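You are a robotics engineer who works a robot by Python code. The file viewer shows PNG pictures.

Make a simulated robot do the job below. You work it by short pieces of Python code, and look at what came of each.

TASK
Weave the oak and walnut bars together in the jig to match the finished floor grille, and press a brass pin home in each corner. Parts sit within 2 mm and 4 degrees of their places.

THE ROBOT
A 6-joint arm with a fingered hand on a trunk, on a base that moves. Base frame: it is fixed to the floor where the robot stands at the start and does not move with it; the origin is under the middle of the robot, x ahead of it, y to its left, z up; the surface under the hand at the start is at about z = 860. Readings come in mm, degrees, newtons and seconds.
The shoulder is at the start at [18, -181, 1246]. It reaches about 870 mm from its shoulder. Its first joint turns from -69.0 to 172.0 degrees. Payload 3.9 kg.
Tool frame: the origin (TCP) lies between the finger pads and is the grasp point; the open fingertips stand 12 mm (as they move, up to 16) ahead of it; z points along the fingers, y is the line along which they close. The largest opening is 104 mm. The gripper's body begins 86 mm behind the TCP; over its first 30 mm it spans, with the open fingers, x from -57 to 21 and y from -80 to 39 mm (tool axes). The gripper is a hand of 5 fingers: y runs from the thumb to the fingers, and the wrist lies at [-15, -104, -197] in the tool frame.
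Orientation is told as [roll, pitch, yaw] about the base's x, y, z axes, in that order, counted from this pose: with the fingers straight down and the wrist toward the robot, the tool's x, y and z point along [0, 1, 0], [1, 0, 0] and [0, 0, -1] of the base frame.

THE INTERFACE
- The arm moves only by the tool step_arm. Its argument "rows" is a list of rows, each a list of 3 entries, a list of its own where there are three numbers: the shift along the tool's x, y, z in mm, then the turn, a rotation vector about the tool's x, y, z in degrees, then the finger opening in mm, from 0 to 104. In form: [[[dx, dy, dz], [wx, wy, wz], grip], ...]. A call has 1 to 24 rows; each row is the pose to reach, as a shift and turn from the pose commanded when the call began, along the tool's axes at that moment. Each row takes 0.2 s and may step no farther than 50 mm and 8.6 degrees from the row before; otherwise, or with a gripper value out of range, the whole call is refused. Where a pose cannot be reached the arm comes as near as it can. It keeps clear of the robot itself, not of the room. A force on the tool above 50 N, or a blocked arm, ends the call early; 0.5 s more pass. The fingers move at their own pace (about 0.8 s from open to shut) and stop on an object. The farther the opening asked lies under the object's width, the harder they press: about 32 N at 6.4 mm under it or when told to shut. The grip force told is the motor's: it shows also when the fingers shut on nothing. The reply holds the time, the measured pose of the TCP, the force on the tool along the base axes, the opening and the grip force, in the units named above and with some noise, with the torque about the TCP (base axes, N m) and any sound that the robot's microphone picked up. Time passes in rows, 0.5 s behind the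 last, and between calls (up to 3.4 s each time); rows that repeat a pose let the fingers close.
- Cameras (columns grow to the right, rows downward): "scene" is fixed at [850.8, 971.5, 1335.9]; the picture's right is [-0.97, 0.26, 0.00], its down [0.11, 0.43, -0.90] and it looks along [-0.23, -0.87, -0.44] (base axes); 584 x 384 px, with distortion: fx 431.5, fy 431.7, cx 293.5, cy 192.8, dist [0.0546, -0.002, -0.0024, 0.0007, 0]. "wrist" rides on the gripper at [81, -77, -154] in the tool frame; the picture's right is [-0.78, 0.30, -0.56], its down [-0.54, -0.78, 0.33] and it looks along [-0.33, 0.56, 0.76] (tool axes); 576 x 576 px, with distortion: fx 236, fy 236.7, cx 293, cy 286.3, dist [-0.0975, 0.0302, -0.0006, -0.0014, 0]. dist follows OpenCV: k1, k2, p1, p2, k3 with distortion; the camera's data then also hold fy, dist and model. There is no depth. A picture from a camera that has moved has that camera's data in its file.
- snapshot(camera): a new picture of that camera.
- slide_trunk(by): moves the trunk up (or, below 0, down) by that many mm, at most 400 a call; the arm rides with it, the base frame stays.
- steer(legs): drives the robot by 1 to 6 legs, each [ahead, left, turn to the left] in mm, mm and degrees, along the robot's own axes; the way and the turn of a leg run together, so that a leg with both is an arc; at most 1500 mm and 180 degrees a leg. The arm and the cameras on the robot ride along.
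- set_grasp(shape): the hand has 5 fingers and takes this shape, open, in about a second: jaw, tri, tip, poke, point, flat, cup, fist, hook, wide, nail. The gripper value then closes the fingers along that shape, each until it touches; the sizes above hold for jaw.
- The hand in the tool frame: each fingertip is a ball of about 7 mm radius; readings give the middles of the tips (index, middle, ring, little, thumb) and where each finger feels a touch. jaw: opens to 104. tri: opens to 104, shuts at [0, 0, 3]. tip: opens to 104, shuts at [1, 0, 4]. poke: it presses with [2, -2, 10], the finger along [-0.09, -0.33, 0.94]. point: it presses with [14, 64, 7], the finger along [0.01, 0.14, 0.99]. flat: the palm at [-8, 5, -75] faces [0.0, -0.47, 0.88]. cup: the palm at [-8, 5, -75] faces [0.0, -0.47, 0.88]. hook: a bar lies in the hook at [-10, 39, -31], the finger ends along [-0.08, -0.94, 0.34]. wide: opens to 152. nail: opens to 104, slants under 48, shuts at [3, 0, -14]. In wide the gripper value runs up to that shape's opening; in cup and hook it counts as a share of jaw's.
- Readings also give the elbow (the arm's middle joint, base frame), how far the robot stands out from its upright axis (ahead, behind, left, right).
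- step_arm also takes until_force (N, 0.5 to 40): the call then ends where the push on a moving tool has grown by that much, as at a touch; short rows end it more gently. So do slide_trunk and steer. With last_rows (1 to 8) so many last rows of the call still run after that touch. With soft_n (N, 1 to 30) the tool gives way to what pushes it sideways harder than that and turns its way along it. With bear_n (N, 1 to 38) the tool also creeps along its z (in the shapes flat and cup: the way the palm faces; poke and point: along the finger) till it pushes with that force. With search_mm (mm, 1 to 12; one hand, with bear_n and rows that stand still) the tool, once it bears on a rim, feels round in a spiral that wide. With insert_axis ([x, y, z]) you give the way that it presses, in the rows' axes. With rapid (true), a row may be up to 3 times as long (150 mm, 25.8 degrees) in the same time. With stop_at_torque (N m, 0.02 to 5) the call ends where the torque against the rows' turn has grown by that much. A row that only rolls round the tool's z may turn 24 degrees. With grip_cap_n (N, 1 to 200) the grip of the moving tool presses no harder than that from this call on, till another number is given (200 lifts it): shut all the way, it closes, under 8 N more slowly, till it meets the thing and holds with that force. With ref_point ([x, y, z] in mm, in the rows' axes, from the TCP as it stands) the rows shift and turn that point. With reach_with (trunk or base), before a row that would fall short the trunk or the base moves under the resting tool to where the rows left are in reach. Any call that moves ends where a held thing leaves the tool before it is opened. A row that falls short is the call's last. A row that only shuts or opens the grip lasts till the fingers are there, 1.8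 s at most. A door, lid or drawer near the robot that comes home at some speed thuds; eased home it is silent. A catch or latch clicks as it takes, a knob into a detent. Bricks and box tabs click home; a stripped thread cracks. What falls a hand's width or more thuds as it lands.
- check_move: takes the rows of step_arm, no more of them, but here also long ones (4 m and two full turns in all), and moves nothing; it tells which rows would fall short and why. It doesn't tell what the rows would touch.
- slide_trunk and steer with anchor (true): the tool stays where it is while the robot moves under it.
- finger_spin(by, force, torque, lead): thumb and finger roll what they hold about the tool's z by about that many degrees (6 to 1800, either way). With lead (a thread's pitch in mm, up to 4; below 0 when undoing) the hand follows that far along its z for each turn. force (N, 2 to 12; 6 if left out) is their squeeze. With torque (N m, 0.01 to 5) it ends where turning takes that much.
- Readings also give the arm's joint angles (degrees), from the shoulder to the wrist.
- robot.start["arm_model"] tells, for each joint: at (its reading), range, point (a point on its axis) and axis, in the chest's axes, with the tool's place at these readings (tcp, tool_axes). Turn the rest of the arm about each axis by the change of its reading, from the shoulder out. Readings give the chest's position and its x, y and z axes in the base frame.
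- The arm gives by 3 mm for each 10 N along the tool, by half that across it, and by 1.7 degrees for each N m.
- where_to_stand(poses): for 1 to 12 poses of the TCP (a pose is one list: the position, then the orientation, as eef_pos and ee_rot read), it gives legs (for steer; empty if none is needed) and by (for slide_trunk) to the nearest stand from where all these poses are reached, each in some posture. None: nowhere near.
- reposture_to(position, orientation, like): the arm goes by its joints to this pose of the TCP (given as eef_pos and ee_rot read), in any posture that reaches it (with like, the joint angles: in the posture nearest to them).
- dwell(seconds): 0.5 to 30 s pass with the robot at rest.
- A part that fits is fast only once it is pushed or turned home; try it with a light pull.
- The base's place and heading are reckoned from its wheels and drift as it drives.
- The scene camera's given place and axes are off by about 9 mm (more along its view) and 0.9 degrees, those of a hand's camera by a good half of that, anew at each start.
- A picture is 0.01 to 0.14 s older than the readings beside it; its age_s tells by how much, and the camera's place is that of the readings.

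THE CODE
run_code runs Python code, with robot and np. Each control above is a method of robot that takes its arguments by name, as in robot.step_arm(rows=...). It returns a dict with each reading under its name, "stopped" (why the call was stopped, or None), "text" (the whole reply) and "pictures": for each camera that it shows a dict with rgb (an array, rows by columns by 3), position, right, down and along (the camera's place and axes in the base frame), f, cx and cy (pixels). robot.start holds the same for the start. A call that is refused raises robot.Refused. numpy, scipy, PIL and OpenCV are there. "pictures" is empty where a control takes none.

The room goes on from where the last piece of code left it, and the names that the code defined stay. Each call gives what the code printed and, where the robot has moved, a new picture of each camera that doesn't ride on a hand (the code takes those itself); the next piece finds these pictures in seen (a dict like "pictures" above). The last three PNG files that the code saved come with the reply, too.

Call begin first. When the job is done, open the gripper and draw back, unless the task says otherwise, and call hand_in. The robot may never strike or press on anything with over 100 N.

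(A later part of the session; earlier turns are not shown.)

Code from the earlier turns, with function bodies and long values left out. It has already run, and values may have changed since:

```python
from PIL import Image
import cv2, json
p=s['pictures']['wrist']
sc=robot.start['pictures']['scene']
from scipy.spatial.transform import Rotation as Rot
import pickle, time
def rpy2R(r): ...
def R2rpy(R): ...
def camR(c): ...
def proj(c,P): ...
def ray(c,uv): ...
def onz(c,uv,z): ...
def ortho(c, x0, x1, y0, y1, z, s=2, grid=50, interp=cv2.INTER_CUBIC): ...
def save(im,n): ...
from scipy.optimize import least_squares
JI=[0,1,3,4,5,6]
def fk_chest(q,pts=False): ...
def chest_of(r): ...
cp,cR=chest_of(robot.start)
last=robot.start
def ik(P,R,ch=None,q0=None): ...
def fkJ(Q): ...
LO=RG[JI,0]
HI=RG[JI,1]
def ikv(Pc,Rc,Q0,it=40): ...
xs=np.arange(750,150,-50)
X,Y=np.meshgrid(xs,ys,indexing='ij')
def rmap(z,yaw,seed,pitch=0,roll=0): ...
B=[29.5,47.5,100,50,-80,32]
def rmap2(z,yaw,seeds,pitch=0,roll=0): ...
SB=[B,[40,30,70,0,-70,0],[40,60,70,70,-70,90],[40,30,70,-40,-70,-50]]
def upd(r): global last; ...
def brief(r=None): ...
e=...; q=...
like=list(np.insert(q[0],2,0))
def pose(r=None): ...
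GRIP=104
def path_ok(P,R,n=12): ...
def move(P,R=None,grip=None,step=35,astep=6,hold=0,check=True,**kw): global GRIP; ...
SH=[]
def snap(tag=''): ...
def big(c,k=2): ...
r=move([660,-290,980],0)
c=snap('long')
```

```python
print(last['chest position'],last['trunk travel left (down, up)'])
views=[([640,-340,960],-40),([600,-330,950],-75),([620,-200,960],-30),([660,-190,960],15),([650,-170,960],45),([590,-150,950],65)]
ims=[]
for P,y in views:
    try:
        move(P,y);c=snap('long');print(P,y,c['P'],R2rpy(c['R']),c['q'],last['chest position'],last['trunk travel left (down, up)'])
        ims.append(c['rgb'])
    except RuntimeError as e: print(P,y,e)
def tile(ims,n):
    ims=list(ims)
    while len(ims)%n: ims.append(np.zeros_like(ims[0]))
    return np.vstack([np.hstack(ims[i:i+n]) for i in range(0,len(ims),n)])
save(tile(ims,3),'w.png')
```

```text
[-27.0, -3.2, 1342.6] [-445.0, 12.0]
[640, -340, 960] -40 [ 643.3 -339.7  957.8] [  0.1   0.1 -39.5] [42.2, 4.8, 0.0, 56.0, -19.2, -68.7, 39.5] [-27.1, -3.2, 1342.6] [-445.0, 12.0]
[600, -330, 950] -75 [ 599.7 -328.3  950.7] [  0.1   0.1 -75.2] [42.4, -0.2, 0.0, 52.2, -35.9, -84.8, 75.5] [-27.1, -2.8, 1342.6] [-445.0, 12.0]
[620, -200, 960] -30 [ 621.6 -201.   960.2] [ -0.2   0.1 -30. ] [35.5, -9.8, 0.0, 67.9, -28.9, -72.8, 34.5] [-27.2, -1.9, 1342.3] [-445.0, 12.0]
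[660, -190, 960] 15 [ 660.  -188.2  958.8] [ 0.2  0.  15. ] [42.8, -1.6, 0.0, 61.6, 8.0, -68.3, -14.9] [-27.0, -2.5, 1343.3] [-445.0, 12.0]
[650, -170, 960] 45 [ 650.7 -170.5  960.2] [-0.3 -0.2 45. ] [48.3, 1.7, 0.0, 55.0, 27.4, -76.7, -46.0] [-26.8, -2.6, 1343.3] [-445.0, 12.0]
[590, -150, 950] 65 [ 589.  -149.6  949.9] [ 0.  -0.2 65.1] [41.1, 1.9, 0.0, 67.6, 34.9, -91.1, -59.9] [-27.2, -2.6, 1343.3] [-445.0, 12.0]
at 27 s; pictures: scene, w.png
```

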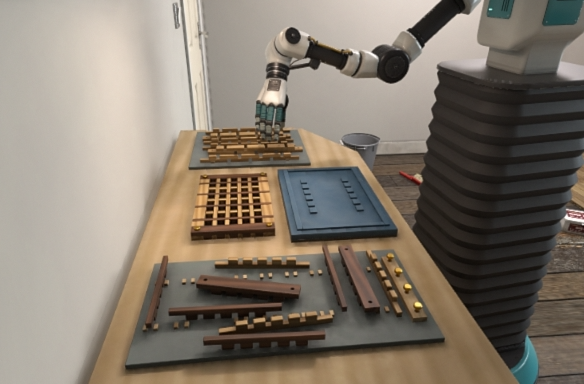

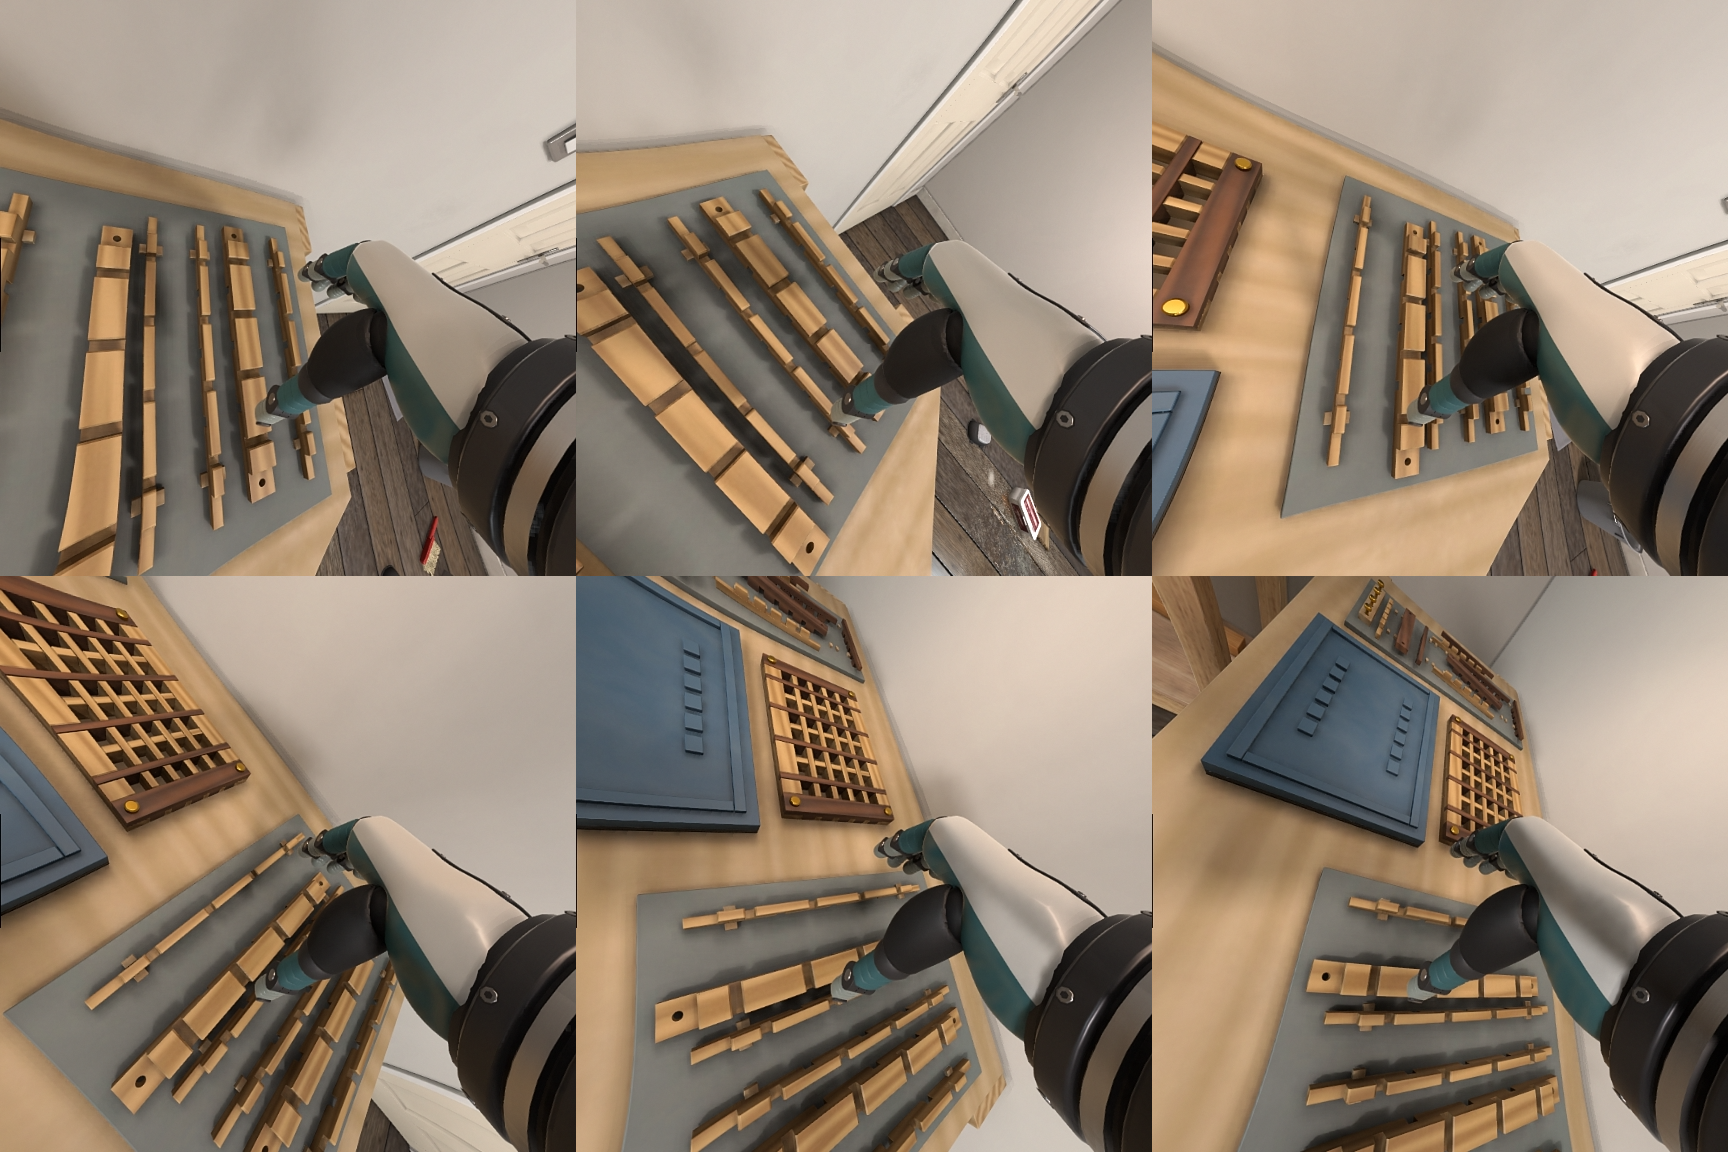

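```python
for c in SH:
    print(c['R'].T@(c['position']-c['P']), np.degrees(Rot.from_matrix(c['R'].T@camR(c).T).as_rotvec()))
for k in range(5):
    s=robot.snapshot(camera='wrist');cc=s['pictures']['wrist'];print(cc['position'],[round(float(v),4) for v in cc['right']],cc['age_s'])
for k in range(3):
    upd(robot.dwell(seconds=.5));brief();cc=robot.snapshot(camera='wrist')['pictures']['wrist'];print(cc['position'],[round(float(v),4) for v in cc['right']])
H0=np.array([[514.5,-194,875],[770,-231,875],[520.5,-318,875],[777.5,-351,875]])
def blob(c,P,rad=14):
    uv=proj(c,P); 
    if not(8<uv[0]<568 and 8<uv[1]<568): return None
    g=c['rgb'].astype(float)[...,0]
    gs=cv2.GaussianBlur(g,(0,0),1.2)-cv2.GaussianBlur(g,(0,0),4)
    u,v=int(uv[0]),int(uv[1]);w=gs[max(v-rad,0):v+rad+1,max(u-rad,0):u+rad+1]
    j,i=np.unravel_index(w.argmin(),w.shape)
    return np.array([i+max(u-rad,0),j+max(v-rad,0)])
ims=[]
for c in SH:
    im=c['rgb'].copy()
    for h in H0:
        uv=proj(c,h)
        cv2.drawMarker(im,tuple(np.round(uv).astype(int).tolist()),(0,255,0),cv2.MARKER_CROSS,5,1)
    ims.append(im)
save(tile(ims[1:],3),'w.png')
```

```text
[  83.4   -73.45 -153.05] [-38.36  38.6  143.73]
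[  83.19  -77.17 -153.12] [-38.72  38.49 143.61]
[  82.98  -78.43 -152.22] [-38.64  38.66 143.52]
[  82.62  -77.03 -153.56] [-38.7   38.41 143.68]
[  82.63  -75.32 -154.51] [-38.85  38.66 143.54]
[  80.79  -75.69 -154.69] [-38.53  38.39 143.82]
[  80.65  -74.38 -155.06] [-38.45  38.59 143.67]
[ 484.3 -183.6 1104.7] [0.8289, -0.0607, 0.5562] 0.033
[ 484.3 -183.6 1104.7] [0.8289, -0.0607, 0.5562] 0.033
[ 484.3 -183.6 1104.7] [0.8289, -0.0607, 0.5562] 0.033
[ 484.3 -183.6 1104.7] [0.8289, -0.0607, 0.5562] 0.033
[ 484.3 -183.6 1104.7] [0.8289, -0.0607, 0.5562] 0.033
t 27.4 pos [589.1, -149.7, 949.8] rot [0.0, -0.2, 65.1] F [-0.4, -0.2, -0.2] M [0.0, -0.01, -0.03] w 103.6 ff 0.0 stop None
[ 484.4 -183.7 1104.7] [0.8289, -0.0609, 0.5561]
t 27.9 pos [589.0, -149.7, 949.8] rot [0.0, -0.2, 65.1] F [-0.8, 0.5, 0.7] M [-0.02, -0.01, 0.02] w 103.6 ff 0.1 stop None
[ 484.4 -183.7 1104.7] [0.829, -0.0609, 0.5561]
t 28.4 pos [589.0, -149.7, 949.8] rot [0.1, -0.2, 65.1] F [-0.1, 1.4, -0.7] M [0.01, 0.0, 0.02] w 103.6 ff 0.1 stop None
[ 484.4 -183.6 1104.7] [0.829, -0.0609, 0.5561]
at 28 s; pictures: scene, w.png
```

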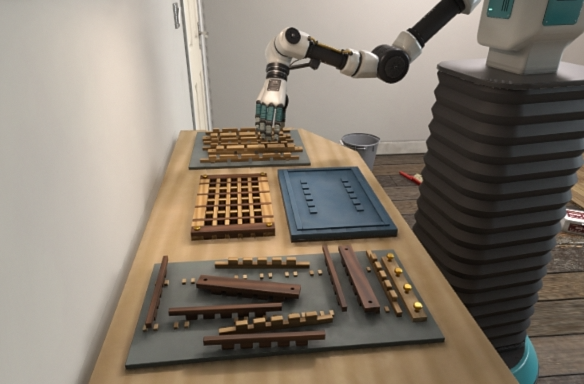

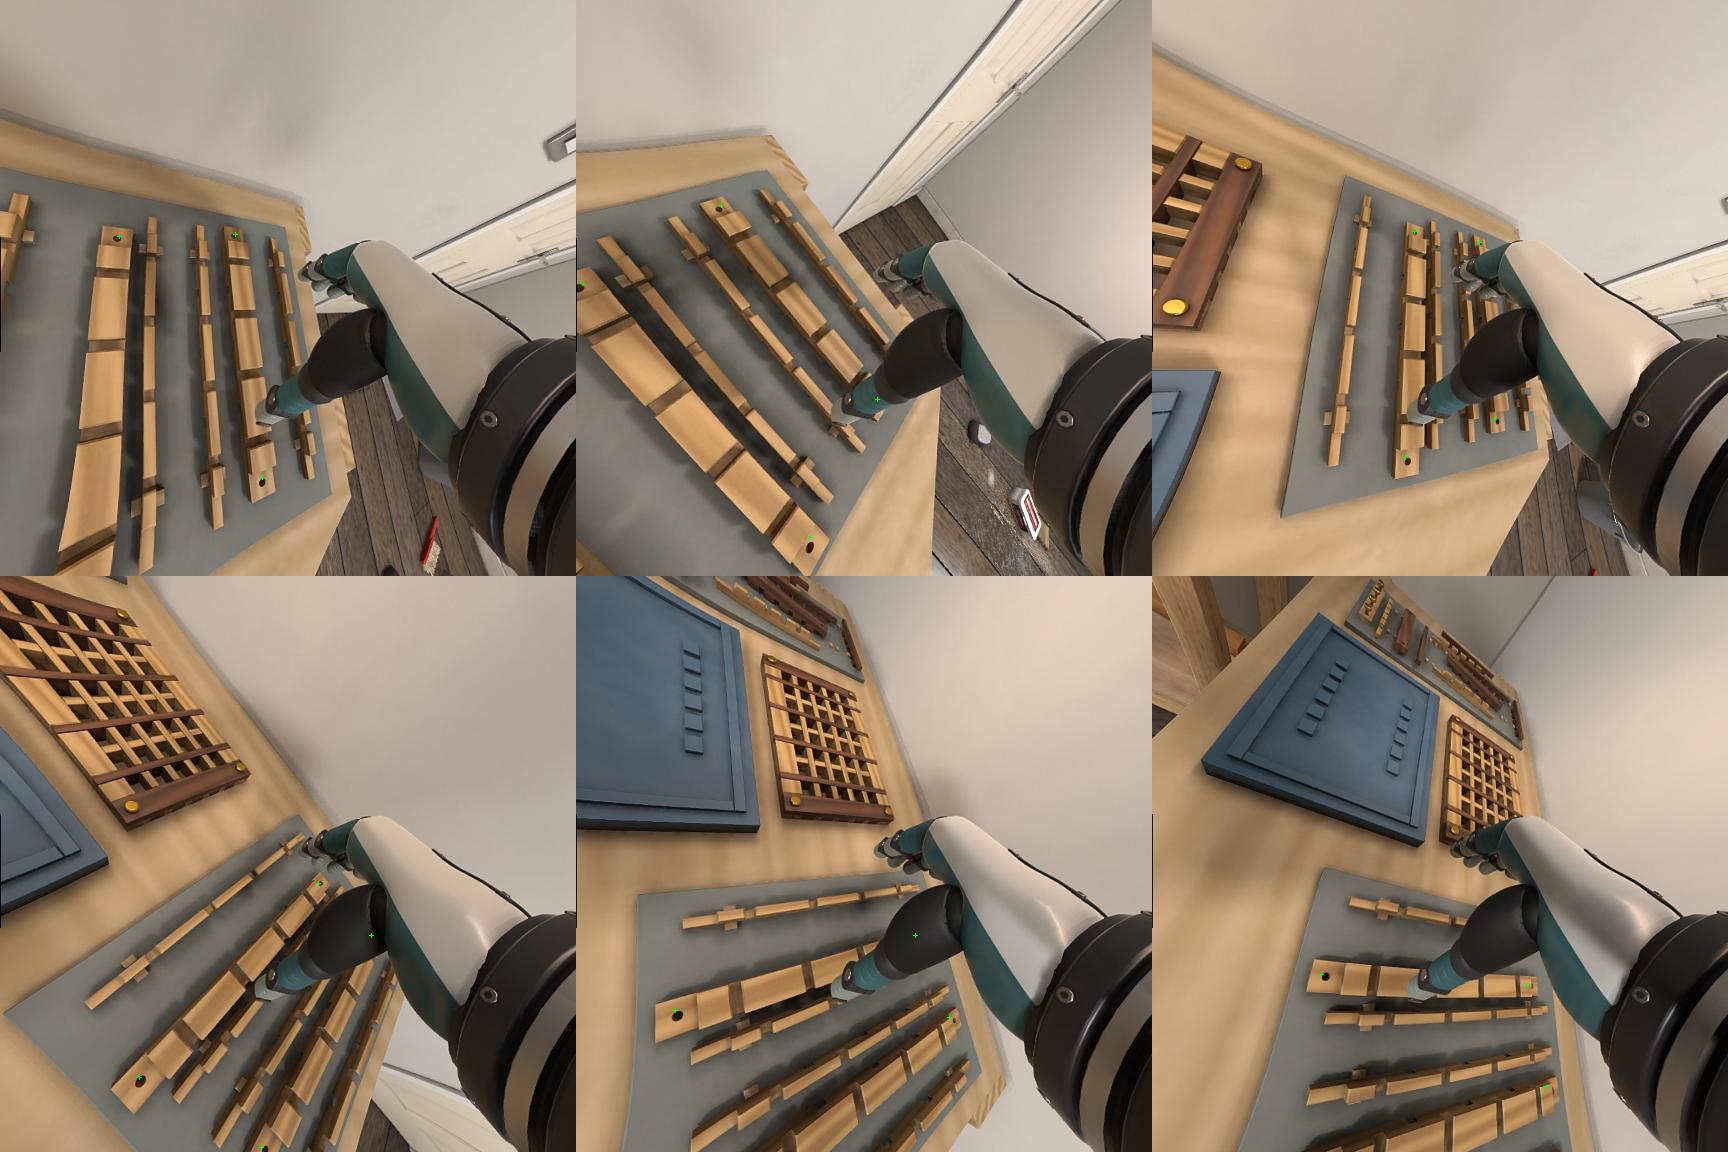

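```python
def darkc(c,uv,rad):
    g=c['rgb'].astype(float)[...,0]
    u,v=uv
    for _ in range(4):
        x0,y0=int(round(u))-rad,int(round(v))-rad
        if x0<0 or y0<0: return None
        w=g[y0:y0+2*rad+1,x0:x0+2*rad+1]; yy,xx=np.mgrid[y0:y0+2*rad+1,x0:x0+2*rad+1]
        m=(xx-u)**2+(yy-v)**2<=rad**2
        bg=np.percentile(w[m],70);lo=w[m].min()
        wt=np.clip((bg-w)/(bg-lo)-0.2,0,0.6)*m
        u,v=(wt*xx).sum()/wt.sum(),(wt*yy).sum()/wt.sum()
    return np.array([u,v])
obs=[(0,0,49,473,10),(0,1,240,252,4),(0,2,209.5,499.5,7),(0,3,310,295,3),
(1,1,117,238,6),(1,3,235,235.5,4),(1,2,262,482,7),
(2,3,718.5-576,209,6),(2,0,810-576,548,9),
(3,0,1407-1152,461,6),(3,1,1415-1152,232,4),(3,2,1496-1152,421,5),
(4,0,140,1081-576,9),(4,1,319,884-576,4),
(5,0,677-576,1015-576,9),(6,0,1325-1152,976-576,7)]
OB=[(i,j,darkc(SH[i],(u,v),r)) for i,j,u,v,r in obs]
def cam_from(c,Rm,pos):
    d=dict(c);d['right'],d['down'],d['along']=Rm;d['position']=pos;return d
def corrA(c,x):
    # correction in the camera's own frame
    Rm=camR(c);return cam_from(c,Rot.from_rotvec(np.radians(x[3:6])).as_matrix()@Rm,c['position']+Rm.T@x[:3])
TC0=np.array([82.3,-76,-153.7]);RC0=Rot.from_rotvec(np.radians([-38.6,38.53,143.64])).as_matrix()
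def corrB(c,x):
    return corrA(cam_from(c,(c['R']@RC0).T,c['P']+c['R']@TC0),x)
for cf in (corrA,corrB):
    def f(x): return np.r_[np.concatenate([proj(cf(SH[i],x),x[6+3*j:9+3*j])-uv for i,j,uv in OB]),x[:3]*0.02,x[3:6]*.1]
    s=least_squares(f,np.r_[np.zeros(6),H0.ravel()]);print(cf.__name__,s.x,np.sqrt((s.fun[:-6]**2).mean()));print(s.fun)
```

```text
corrA [  14.21  -11.49   -9.35    0.6     1.46    0.32  516.89 -193.68  899.89  770.27 -228.07  891.77  524.01 -314.63  898.79  778.3  -347.93  889.36] 0.6178610369194228
[ 0.01  1.13  0.58 -0.17 -0.09  0.44  0.33  0.3  -0.27  0.13  0.01 -0.06 -0.77 -0.62 -0.24  0.16 -0.   -0.32  0.36 -0.26  0.21 -0.64  0.68  0.19  0.04  0.25
 -0.76  0.7   0.23 -2.28 -0.02  1.17  0.28 -0.23 -0.19  0.06  0.15  0.03]
corrB [  22.35   -7.41  -24.87   -1.12    0.41   -1.22  516.18 -194.52  911.58  770.88 -232.04  911.99  522.33 -316.55  911.26  775.51 -351.27  913.84] 0.45939231836522715
[-0.89 -0.5  -0.08 -0.37  0.06 -0.4   0.26 -0.34  0.13  0.18  0.41  0.82  0.21  0.07 -0.47 -0.12 -0.05 -0.55 -0.31  0.45 -0.71  0.55 -0.02  0.51  1.09  0.15
  0.95 -0.06 -0.35  0.25  0.09 -0.25  0.45 -0.15 -0.5  -0.11  0.04 -0.12]
at 28 s; pictures: none, as the robot has not moved
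```

```python
from scipy.ndimage import map_coordinates
D=dict(L=280.,bw=24.,bn=8.,H=20.,e=24.5,p=30.,n=9.,S=168.,q=24.,hd=0.5)
def prof(L,H,h,top,bot,etop,ebot):
    # top/bot: lists of (centre,width); h = height of the lap plane
    P=[];B=[]
    P+=[(-L/2,h),(-L/2+ebot,h),(-L/2+ebot,0)] if ebot else [(-L/2,0)]
    u=-L/2+ebot
    for c_,w in bot: P+=[(c_-w/2,0),(c_-w/2,h),(c_+w/2,h),(c_+w/2,0)];B.append((u,c_-w/2,0,h));u=c_+w/2
    B.append((u,L/2-ebot,0,h))
    P+=[(L/2-ebot,0),(L/2-ebot,h),(L/2,h)] if ebot else [(L/2,0)]
    P+=[(L/2,h),(L/2-etop,h),(L/2-etop,H)] if etop else [(L/2,H)]
    u=L/2-etop
    for c_,w in top[::-1]: P+=[(c_+w/2,H),(c_+w/2,h),(c_-w/2,h),(c_-w/2,H)];B.append((c_+w/2,u,h,H));u=c_-w/2
    B.append((-L/2+etop,u,h,H))
    P+=[(-L/2+etop,H),(-L/2+etop,h),(-L/2,h)] if etop else [(-L/2,H)]
    return np.array(P),np.array(B)
def boxedges(b):
    x0,x1,y0,y1,z0,z1=b;c=[(x0,y0),(x1,y0),(x1,y1),(x0,y1)]
    return [[c[i]+(z1,),c[(i+1)%4]+(z1,)] for i in range(4)]
def geom(kind,D):
    if kind in GX: return GX[kind](D)
    H=D['H'];h=H*D['hd'];p=D['p'];n=D['n'];q=D['q']
    b=D['bw'] if kind[1]=='w' else D['bn']
    cr=[(k*q,n) for k in(-1.5,-.5,.5,1.5)]
    if kind[0]=='L': P,B=prof(D['L'],H,h,[(k*p,n) for k in(-3,-1,1,3)],[(k*p,n) for k in(-2,0,2)],D['e'],0)
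    elif kind[0]=='O': P,B=prof(D['S'],H,h,cr,[],D['e'],0)
    elif kind[0]=='W': P,B=prof(D['S'],H,h,[],cr,0,D['e'])
    N=len(P);P2=np.roll(P,-1,0);o=np.ones(N)*b/2
    E=np.concatenate([np.stack([np.c_[P[:,0],s*o,P[:,1]],np.c_[P2[:,0],s*o,P2[:,1]]],1) for s in(-1,1)]+[np.stack([np.c_[P[:,0],-o,P[:,1]],np.c_[P[:,0],o,P[:,1]]],1)])
    BX=np.c_[B[:,0],B[:,1],-np.ones(len(B))*b/2,np.ones(len(B))*b/2,B[:,2],B[:,3]]
    return E,BX
GX={}
def Rz(a): return Rot.from_euler('z',a,degrees=True).as_matrix()
def obj(kind,t,yaw): return dict(kind=kind,t=np.array(t,float),R=Rz(yaw) if np.shape(yaw)==() else np.array(yaw))
def oyaw(o): return np.degrees(np.arctan2(o['R'][1,0],o['R'][0,0]))
def occl(cpos,Pw,objs,D):
    hid=np.zeros(len(Pw),bool)
    for o in objs:
        B=geom(o['kind'],D)[1]
        if len(B)==0: continue
        a=(Pw-o['t'])@o['R'];cc=(cpos-o['t'])@o['R'];d=cc-a;d=np.where(np.abs(d)<1e-9,1e-9,d)
        lo=B[:,[0,2,4]]+.03;hi=B[:,[1,3,5]]-.03
        t1=(lo[None]-a[:,None])/d[:,None];t2=(hi[None]-a[:,None])/d[:,None]
        tn=np.minimum(t1,t2).max(2);tf=np.maximum(t1,t2).min(2)
        hid|=((tf>np.maximum(tn,0.0005))&(tn<1)).any(1)
    return hid
def polymask(polys):
    m=np.zeros((576,576),np.uint8)
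    for p_ in polys: cv2.fillPoly(m,[np.array(p_,np.int32)],1)
    m[:4]=1;m[-4:]=1;m[:,:5]=1;m[:,-4:]=1
    return m
MOPEN=polymask([[(294,270),(305,255),(350,235),(385,235),(435,268),(530,330),(576,330),(576,576),(500,576),(455,510),(440,462),(395,425),(378,385),(335,410),(305,422),(272,432),(250,425),(252,400),(268,380),(295,368),(305,335),(335,308),(305,295)]])
def samples(c,objs,D,mask=None,seg=7,which=None,others=()):
    out=[]
    for k,o in enumerate(objs):
        if which is not None and k not in which: continue
        E=geom(o['kind'],D)[0];Ew=E@o['R'].T+o['t']
        uv=proj(c,Ew);ln=np.linalg.norm(uv[:,1]-uv[:,0],axis=1)
        for i in np.where(np.isfinite(ln)&(ln>4.5)&(ln<1500))[0]:
            m=1.5/ln[i];n=max(1,int(round((ln[i]-3)/seg)));f=np.linspace(m,1-m,n+1)
            for j in range(n): out.append((k,i,f[j],f[j+1],*Ew[i,0],*Ew[i,1]))
    if not out: return np.zeros((0,10))
    S=np.array(out);ok=np.ones(len(S),bool)
    W,Hh=c['rgb'].shape[1],c['rgb'].shape[0]
    for col in (2,3):
        P=S[:,4:7]+(S[:,7:10]-S[:,4:7])*S[:,col:col+1];uv=np.nan_to_num(proj(c,P),nan=-9)
        qq=(P-c['position'])@camR(c).T
        ok&=(uv[:,0]>4)&(uv[:,0]<W-5)&(uv[:,1]>4)&(uv[:,1]<Hh-5)&(np.hypot(qq[:,0],qq[:,1])<1.9*qq[:,2])
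        if mask is not None: ok&=mask[np.clip(uv[:,1].round().astype(int),0,575),np.clip(uv[:,0].round().astype(int),0,575)]==0
        ix=np.where(ok)[0];ok[ix]&=~occl(c['position'],P[ix],list(objs)+list(others),D)
    return S[ok]
def measure(c,S,rng=3.,gmin=6,sep=1.8):
    if len(S)==0: return dict(k=np.zeros(0,int),e=np.zeros(0,int),f=np.zeros(0),uv=np.zeros((0,2)),n=np.zeros((0,2)),g=np.zeros(0))
    fr=S[:,2:3]+(S[:,3:4]-S[:,2:3])*np.linspace(0,1,5)[None]
    uv=proj(c,S[:,None,4:7]+(S[:,7:10]-S[:,4:7])[:,None]*fr[...,None])
    t=uv[:,-1]-uv[:,0];t/=np.linalg.norm(t,axis=1)[:,None];n=np.c_[-t[:,1],t[:,0]]
    ds=np.arange(-rng-1,rng+1.01,.25)
    X=uv[:,:,None,:]+n[:,None,None,:]*ds[None,None,:,None]
    if 'flt' not in c: c['flt']=cv2.GaussianBlur(c['rgb'].astype(np.float32),(0,0),0.5)
    I=cv2.remap(c['flt'],X[...,0].reshape(len(S),-1).astype(np.float32),X[...,1].reshape(len(S),-1).astype(np.float32),cv2.INTER_CUBIC).reshape(len(S),5,len(ds),3).mean(1)
    G=np.linalg.norm(I[:,4:]-I[:,:-4],axis=2);dd=ds[2:-2]
    pk=(G[:,1:-1]>=G[:,:-2])&(G[:,1:-1]>=G[:,2:])
    sc_=G[:,1:-1]*pk*np.exp(-.5*(dd[1:-1]/(rng*.6))**2)[None]
    j=sc_.argmax(1)+1;r_=np.arange(len(S));a,b,cc=G[r_,j-1],G[r_,j],G[r_,j+1]
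    off=dd[j]+.25*np.clip(.5*(a-cc)/np.minimum(a-2*b+cc,-1e-6),-1,1)
    ok=(sc_.max(1)>0)&(b>gmin)
    # drop samples that have a near parallel model edge
    m=uv[:,2];dm=m[None]-m[:,None];dn=np.abs(np.einsum('ijk,ik->ij',dm,n));dt=np.abs(np.einsum('ijk,ik->ij',dm,t));par=np.abs(t@t.T)>.9
    same=(S[:,0][:,None]==S[:,0][None])&(S[:,1][:,None]==S[:,1][None])
    ok&=~((dn<sep)&(dn>.15)&(dt<4)&par&~same).any(1)
    return dict(k=S[ok,0].astype(int),e=S[ok,1].astype(int),f=fr[ok,2],uv=(m+n*off[:,None])[ok],n=n[ok],g=b[ok])
def resid(c,objs,D,M,Es=None):
    P=np.zeros((len(M['k']),3))
    for k in np.unique(M['k']):
        o=objs[k];E=(Es[o['kind']] if Es else geom(o['kind'],D)[0]);ix=M['k']==k;e=E[M['e'][ix]]
        P[ix]=(e[:,0]+(e[:,1]-e[:,0])*M['f'][ix,None])@o['R'].T+o['t']
    return ((proj(c,P)-M['uv'])*M['n']).sum(1)
def wts(M): return np.minimum(M['g']/40,1)**.5
def overlay(c,objs,D,k=3,box=None,mask=None,others=(),col=(0,255,0)):
    S=samples(c,objs,D,mask,seg=4,others=others)
    a=proj(c,S[:,4:7]+(S[:,7:10]-S[:,4:7])*S[:,2:3]);b=proj(c,S[:,4:7]+(S[:,7:10]-S[:,4:7])*S[:,3:4])
    if box is None: box=(0,0,c['rgb'].shape[1],c['rgb'].shape[0])
    if box=='auto': box=(max(0,int(a[:,0].min())-15),max(0,int(a[:,1].min())-15),min(c['rgb'].shape[1],int(a[:,0].max())+15),min(c['rgb'].shape[0],int(a[:,1].max())+15))
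    im=cv2.resize(c['rgb'][box[1]:box[3],box[0]:box[2]],None,fx=k,fy=k,interpolation=cv2.INTER_CUBIC)
    for p_,q_ in zip(a,b):
        m=(p_+q_)/2;p_=m+(p_-m)*.5;q_=m+(q_-m)*.5
        f=lambda z:tuple((((z-box[:2]+.5)*k-.5)*16).round().astype(int).tolist())
        cv2.line(im,f(p_),f(q_),col,1,cv2.LINE_AA,4)
    return im
def mid(a,b,z): a=np.array(a,float);b=np.array(b,float);return [*(a+b)/2,z],np.degrees(np.arctan2(*(b-a)[::-1]))
LB=[obj('Ln',*mid((531,-131),(808,-168),865)),obj('Lw',*mid((503,-193),(782,-232),865)),obj('Ln',*mid((517,-225),(796,-263),865)),obj('Ln',*mid((510,-273),(790,-311),865)),obj('Lw',*mid((509,-316),(790,-352),865)),obj('Ln',*mid((496,-371),(777,-408),865))]
save(overlay(SH[0],LB,D,3,(0,180,360,576),MOPEN),'w.png')
```

```text
at 28 s; pictures: w.png
```

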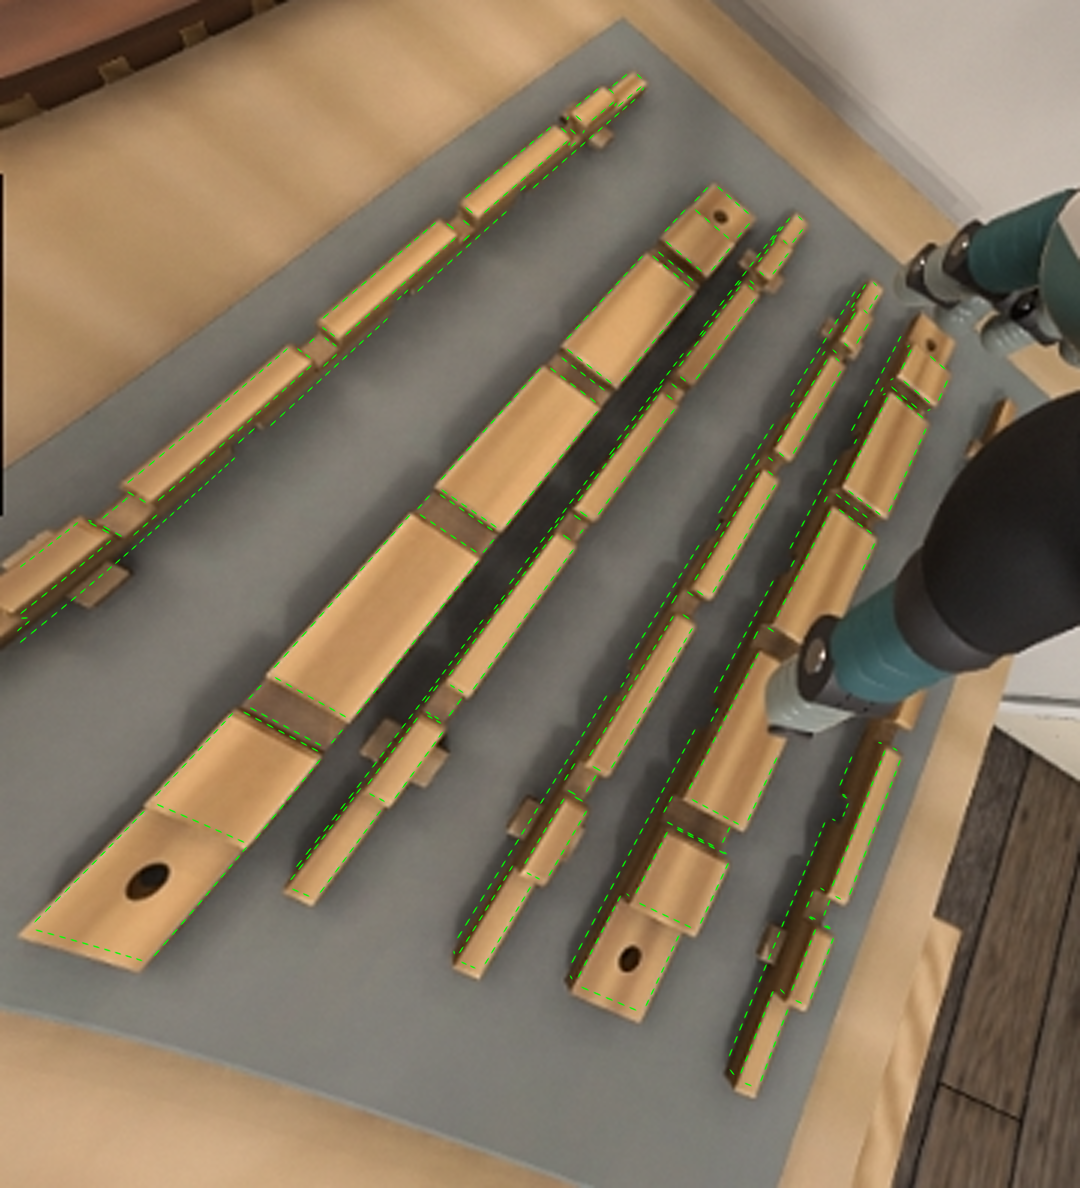

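```python
move([620,-220,1000],20)
views=[([640,-260,990],[20,25,0]),([690,-270,1000],[0,-22,0]),([640,-250,990],[-22,-5,-20]),([620,-290,980],[22,10,-40]),([640,-240,1040],[10,20,10])]
ims=[]
for P,y in views:
    try:
        move(P,y);c=snap('long');print(P,y,c['P'],R2rpy(c['R']),c['q'],c['R'].T@(c['position']-c['P']),last['elbow'])
        ims.append(c['rgb'])
    except RuntimeError as e: print(P,y,e)
save(tile(ims,3),'w.png')
```

```text
[640, -260, 990] [20, 25, 0] out of reach (np.float64(3.6913314175633927), np.float64(16.38603492408268), np.float64(1108.491985558386), array([ 69.49,   9.35,  18.39,  21.42, -76.99,  -0.75]))
[690, -270, 1000] [0, -22, 0] [ 691.3 -271.2  999.6] [  0.  -22.1   0. ] [34.6, 5.2, 0.0, 72.2, 6.4, -47.7, -2.3] [  83.5   -75.33 -155.25] [222.2, -212.9, 1090.6]
[640, -250, 990] [-22, -5, -20] [ 638.7 -248.   991.6] [-21.8  -5.2 -19.9] [40.0, -9.3, 0.0, 59.8, -43.2, -69.1, 21.8] [  83.35  -77.01 -152.93] [243.2, -127.7, 1112.2]
[620, -290, 980] [22, 10, -40] [ 620.5 -291.9  981.7] [ 21.5  10.1 -40.3] [34.3, 8.8, 0.0, 77.1, 4.5, -78.3, 46.9] [  83.68  -77.9  -152.45] [217.6, -232.9, 1092.0]
[640, -240, 1040] [10, 20, 10] [ 638.3 -238.9 1038.1] [10.1 19.9  9.9] [61.5, 4.9, 0.0, 44.9, 14.2, -91.0, -6.8] [  84.13  -72.9  -154.38] [314.2, -208.5, 1213.6]
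at 41 s; pictures: scene, w.png
```

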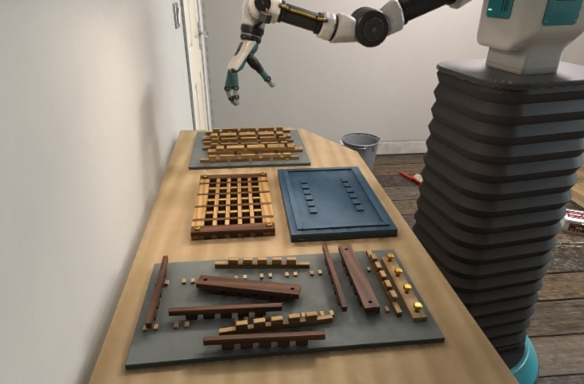

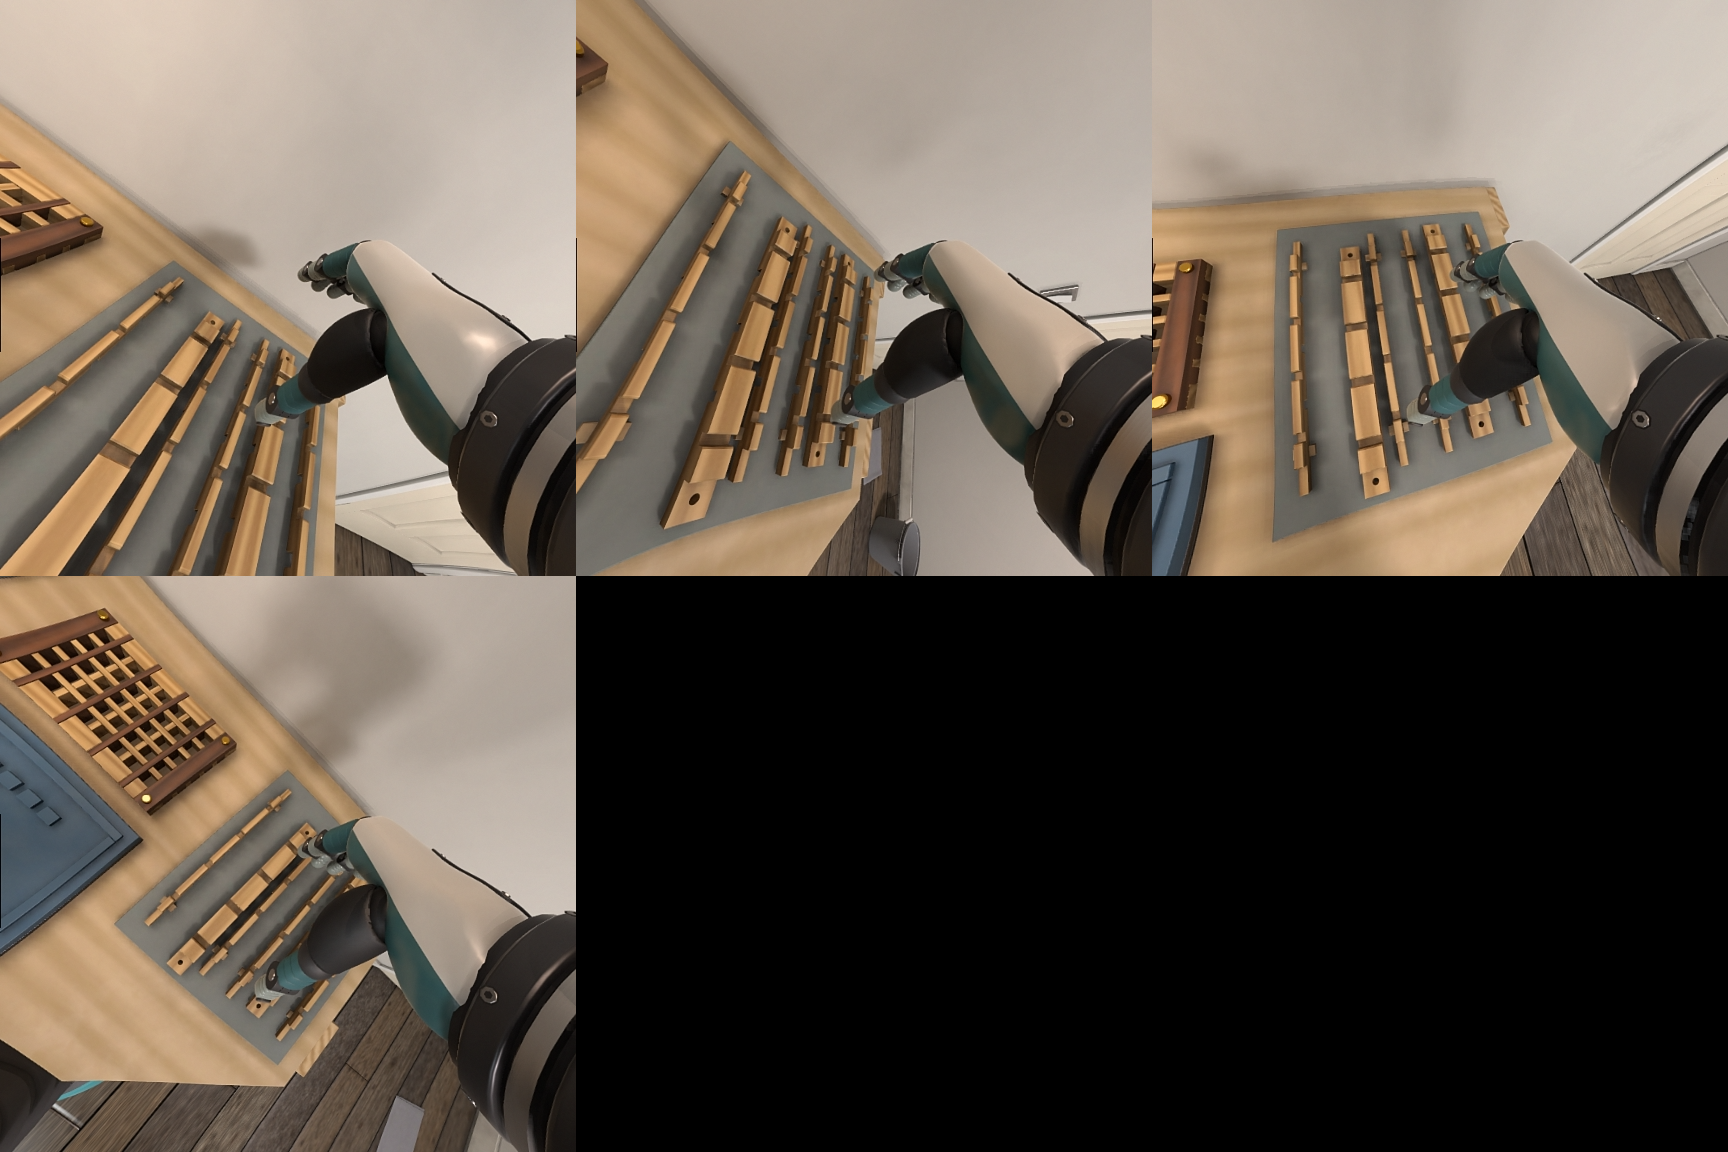

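```python
obs+=[(7,1,212,322,4),(8,0,694-576,499,9),(8,1,787-576,230,5),(8,2,818-576,454,6),(9,0,1375-1152,481,6),(9,1,1350-1152,255,4),(9,2,1481-1152,424,5),(10,0,180,962-576,5),(10,1,307,833-576,3),(10,2,259,1006-576,4)]
OB=[(i,j,darkc(SH[i],(u,v),r)) for i,j,u,v,r in obs]
XX={}
for cf in (corrA,corrB):
    def f(x): return np.r_[np.concatenate([proj(cf(SH[i],x),x[6+3*j:9+3*j])-uv for i,j,uv in OB]),x[:3]*0.02,x[3:6]*.1]
    s=least_squares(f,np.r_[np.zeros(6),H0.ravel()]);print(cf.__name__,s.x,np.sqrt((s.fun[:-6]**2).mean()));XX[cf.__name__]=s.x
def lm(f,x0,it=4,sc=0.4,nprior=0):
    x=np.array(x0,float)
    for _ in range(it):
        r=f(x);J=np.stack([(f(x+np.eye(len(x))[i]*1e-3)-r)/1e-3 for i in range(len(x))],1)
        dx=np.zeros(len(x))
        for k in range(6):
            rr=r+J@dx;w=1/(1+(rr/sc)**2)
            if nprior: w[-nprior:]=1
            A=J.T@(J*w[:,None])+1e-8*np.eye(len(x));dx=-np.linalg.solve(A,J.T@(w*r))
        x+=dx
    return x,f(x),A
def fitcam(c,objs,D,mask,rngs=(6,4,2.5,2),prior=(.05,.3),which=None,others=()):
    x=np.zeros(6)
    for rg in rngs:
        cc=corrA(c,x);M=measure(cc,samples(cc,objs,D,mask,which=which,others=others),rg);w=wts(M);Es={o['kind']:geom(o['kind'],D)[0] for o in objs}
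        x,r,A=lm(lambda x:np.r_[resid(corrA(c,x),objs,D,M,Es)*w,x[:3]*prior[0],x[3:]*prior[1]],x,2,max(.3,rg/5),6)
    return corrA(c,x),x,np.median(np.abs(r[:-6])),len(r)-6
```

```text
corrA [   1.11   -2.57    3.75    0.02    0.67   -0.17  517.04 -192.9   877.22  769.49 -228.22  876.29  524.22 -313.82  878.18  773.9  -345.07  879.83] 0.8678785757582281
corrB [   2.      2.27    2.32   -0.68    0.3    -0.84  516.42 -194.64  877.58  770.27 -232.01  876.52  522.32 -316.77  877.02  774.08 -350.17  879.56] 0.5437878712051561
at 41 s; pictures: none, as the robot has not moved
```

```python
t0=time.time()
xb=XX['corrB'][:6]
CS=[corrB(c,xb) for c in SH]
for o in LB: o['t'][2]=868
D.update(L=281.,H=18.,n=9.)
def fitobjs(cams,objs,D,masks,keys=(),rg=3,commonz=True,it=2):
    Ms=[measure(c,samples(c,objs,D,m),rg) for c,m in zip(cams,masks)]
    def un(x):
        os_=[dict(o,t=o['t']+np.r_[x[3*i:3*i+2],x[3*len(objs)] if commonz else 0],R=Rz(x[3*i+2])@o['R']) for i,o in enumerate(objs)]
        d=dict(D);d.update({k:D[k]+x[3*len(objs)+1+j] for j,k in enumerate(keys)});return os_,d
    def f(x):
        os_,d=un(x);Es={o['kind']:geom(o['kind'],d)[0] for o in objs}
        return np.concatenate([resid(c,os_,d,M,Es)*wts(M) for c,M in zip(cams,Ms)]+[x*.01])
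    n=3*len(objs)+1+len(keys)
    x,r,A=lm(f,np.zeros(n),it,max(.3,rg/5),n)
    return un(x)+(np.median(np.abs(r[:-n])),)
KEYS=('L','bw','bn','H','e','p','n','hd')
for rg in (5,3):
    LB,D,e=fitobjs(CS,LB,D,[MOPEN]*11,KEYS[:-1],rg);print(e,D,LB[0]['t'])
for k in range(3):
    res=[fitcam(c,LB,D,MOPEN,(3,2)) for c in CS];CS=[r[0] for r in res];print([(round(r[2],2),r[3]) for r in res])
    LB,D,e=fitobjs(CS,LB,D,[MOPEN]*11,KEYS,2);print(e,{k:round(v,2) for k,v in D.items()},LB[0]['t'])
print(time.time()-t0)
save(overlay(CS[5],LB,D,4,(40,290,420,576),MOPEN),'w.png')
```

```text
0.5012303513653709 {'L': np.float64(279.66606626671677), 'bw': np.float64(24.10655604277702), 'bn': np.float64(7.776761001410753), 'H': np.float64(17.988660975339236), 'e': np.float64(24.39202856781816), 'p': np.float64(29.996049718446777), 'n': np.float64(9.333327339534996), 'S': 168.0, 'q': 24.0, 'hd': 0.5} [ 670.37 -150.08  867.98]
0.4136125065067493 {'L': np.float64(279.7200712535777), 'bw': np.float64(24.08634772168609), 'bn': np.float64(7.8227018811841456), 'H': np.float64(18.51557454809604), 'e': np.float64(24.543212428876355), 'p': np.float64(29.965106413343946), 'n': np.float64(9.183230048951152), 'S': 168.0, 'q': 24.0, 'hd': 0.5} [ 670.44 -150.12  867.59]
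[(np.float64(0.11), 569), (np.float64(0.15), 582), (np.float64(0.16), 510), (np.float64(0.15), 367), (np.float64(0.13), 539), (np.float64(0.15), 510), (np.float64(0.15), 427), (np.float64(0.12), 644), (np.float64(0.15), 746), (np.float64(0.16), 343), (np.float64(0.11), 194)]
0.10513296792612008 {'L': np.float64(279.64), 'bw': np.float64(24.13), 'bn': np.float64(7.87), 'H': np.float64(18.89), 'e': np.float64(24.59), 'p': np.float64(29.95), 'n': np.float64(9.18), 'S': 168.0, 'q': 24.0, 'hd': np.float64(0.5)} [ 670.16 -150.11  867.3 ]
[(np.float64(0.08), 571), (np.float64(0.13), 590), (np.float64(0.11), 513), (np.float64(0.11), 367), (np.float64(0.09), 532), (np.float64(0.11), 517), (np.float64(0.11), 432), (np.float64(0.08), 642), (np.float64(0.11), 741), (np.float64(0.11), 344), (np.float64(0.09), 196)]
0.09412197194476314 {'L': np.float64(279.61), 'bw': np.float64(24.13), 'bn': np.float64(7.87), 'H': np.float64(18.96), 'e': np.float64(24.6), 'p': np.float64(29.93), 'n': np.float64(9.14), 'S': 168.0, 'q': 24.0, 'hd': np.float64(0.5)} [ 670.16 -150.13  867.25]
[(np.float64(0.08), 567), (np.float64(0.11), 591), (np.float64(0.1), 515), (np.float64(0.11), 366), (np.float64(0.1), 532), (np.float64(0.1), 521), (np.float64(0.11), 433), (np.float64(0.07), 642), (np.float64(0.1), 741), (np.float64(0.11), 346), (np.float64(0.08), 197)]
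0.09316378735507783 {'L': np.float64(279.64), 'bw': np.float64(24.13), 'bn': np.float64(7.87), 'H': np.float64(18.97), 'e': np.float64(24.63), 'p': np.float64(29.91), 'n': np.float64(9.1), 'S': 168.0, 'q': 24.0, 'hd': np.float64(0.5)} [ 670.18 -150.14  867.25]
7.329967737197876
at 41 s; pictures: w.png
```

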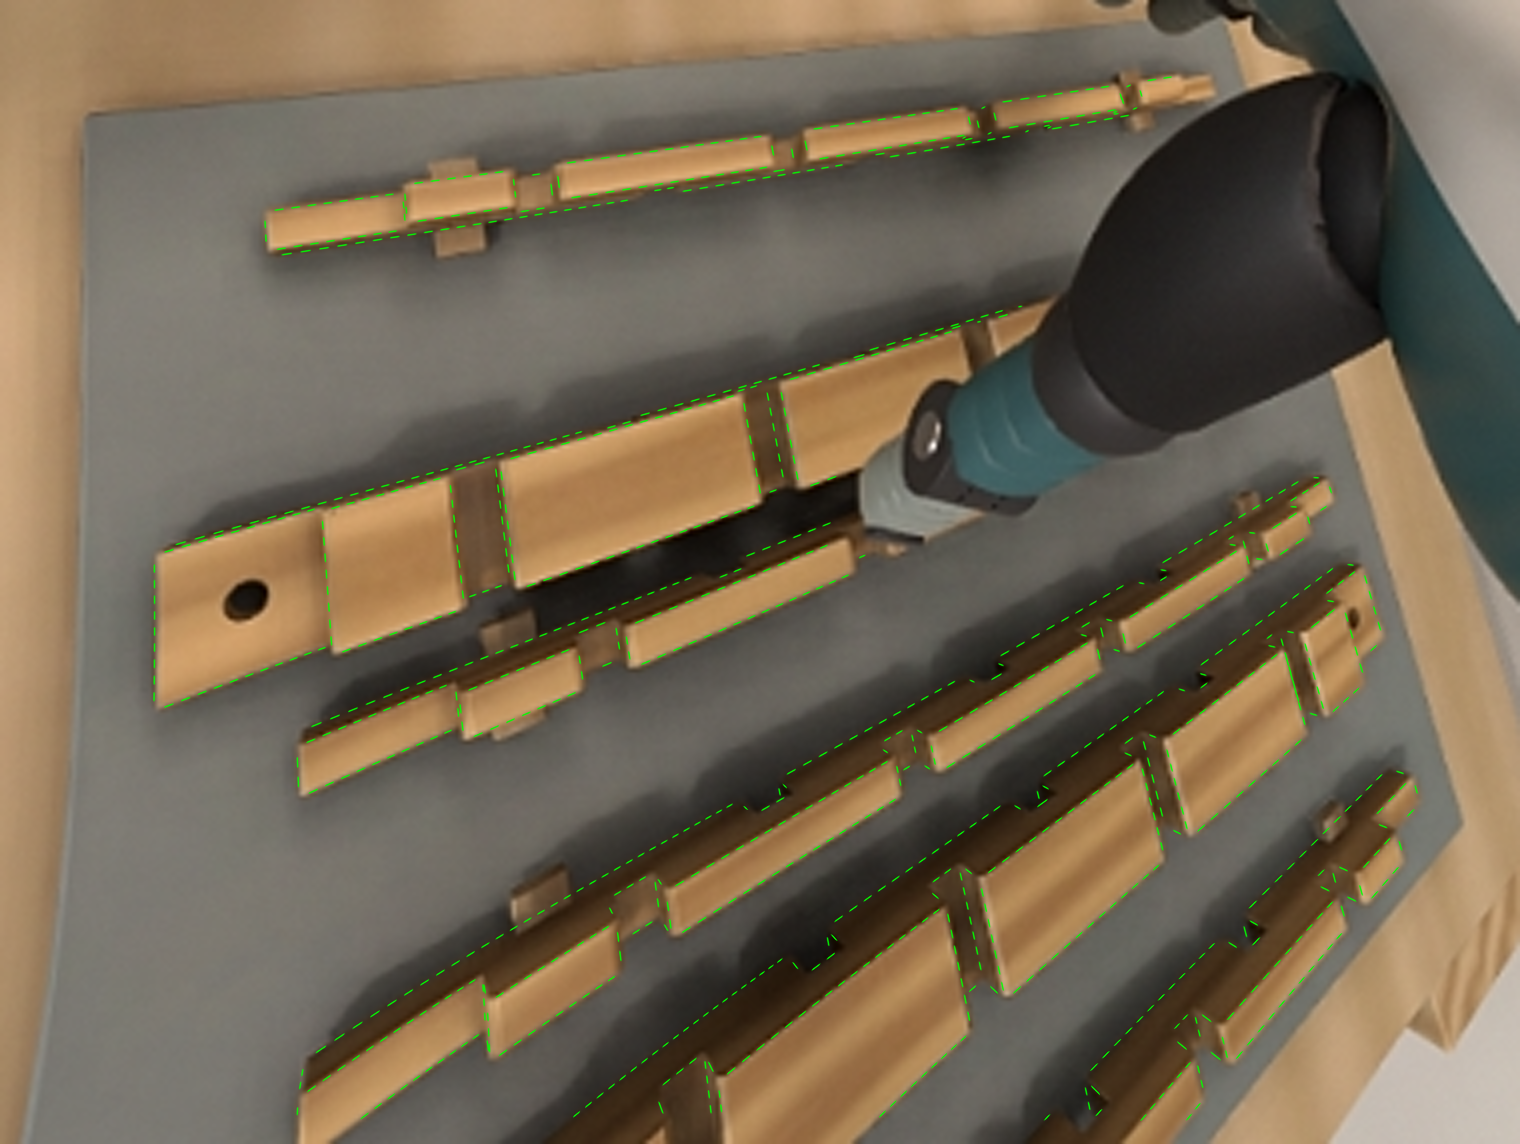

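```python
ctr=np.array([650,-270,870.])
for cf in (corrA,corrB):
    def f(x):
        G=Rot.from_rotvec(np.radians(x[9:12])).as_matrix();out=[]
        for c,cs in zip(SH,CS):
            cc=cf(c,x);pos=(1+x[12]/100)*G@(cs['position']-ctr)+ctr+x[6:9]
            dr=np.degrees(Rot.from_matrix(camR(cc).T@camR(cs)@G.T).as_rotvec())
            out.append(np.r_[cc['position']-pos,dr*4])
        return np.concatenate(out)
    s=least_squares(f,np.zeros(13));print(cf.__name__,s.x,np.sqrt((s.fun**2).mean()));print(s.fun.reshape(-1,6)/[1,1,1,4,4,4]);XX[cf.__name__]=s.x
```

```text
corrA [ 1.47  1.15  2.39 -0.61  0.42 -0.46  0.16  2.6   2.53 -0.09  0.08  0.37 -0.84] 0.5674828137702885
[[ 1.09 -0.82 -1.17  0.11 -0.06 -0.04]
 [-0.24 -0.85 -0.53  0.03  0.06 -0.04]
 [ 0.17  0.08 -1.26  0.02  0.07 -0.11]
 [-1.   -0.26  0.61  0.08 -0.02  0.05]
 [ 0.12  0.51  1.09 -0.08 -0.09 -0.  ]
 [ 0.07 -1.21  0.5  -0.17  0.03 -0.01]
 [-0.08  0.36  0.18 -0.04 -0.08 -0.  ]
 [-1.12  0.15  0.45 -0.04 -0.01  0.03]
 [-0.   -0.38 -0.71  0.24  0.07 -0.05]
 [ 0.06  0.99  0.92 -0.08 -0.15  0.01]
 [ 0.94  1.44 -0.1   0.01 -0.16  0.04]]
corrB [ 2.7   1.61  1.48 -0.63  0.34 -0.71 -0.14  0.35  2.38 -0.01 -0.12  0.15 -0.29] 0.44187215244429884
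[[-0.63 -0.8  -0.42 -0.08 -0.   -0.04]
 [ 0.18 -0.34  0.1  -0.    0.02 -0.01]
 [ 0.05  0.23  0.25 -0.07  0.13 -0.19]
 [-0.41 -0.17  0.76  0.04 -0.08  0.13]
 [ 0.34  0.52  0.42  0.08  0.17  0.01]
 [ 0.4   0.26 -0.21 -0.06  0.05  0.14]
 [ 0.02  0.22 -0.63 -0.01  0.04 -0.02]
 [-0.8  -0.12 -1.28  0.03 -0.02 -0.02]
 [ 0.54 -0.05  0.75  0.23 -0.07  0.02]
 [ 0.84 -0.03  0.82 -0.19  0.03  0.  ]
 [-0.54  0.28 -0.56 -0.07 -0.08  0.  ]]
at 41 s; pictures: none, as the robot has not moved
```

```python
XB=XX['corrB'][:6].copy()
ims=[ortho(c,-900,900,-1500,1100,0,.28,250) for c in (sc,p,corrB(SH[2],XB),corrB(SH[6],XB))]
save(tile(ims,2),'o1.png')
```

```text
at 41 s; pictures: o1.png
```

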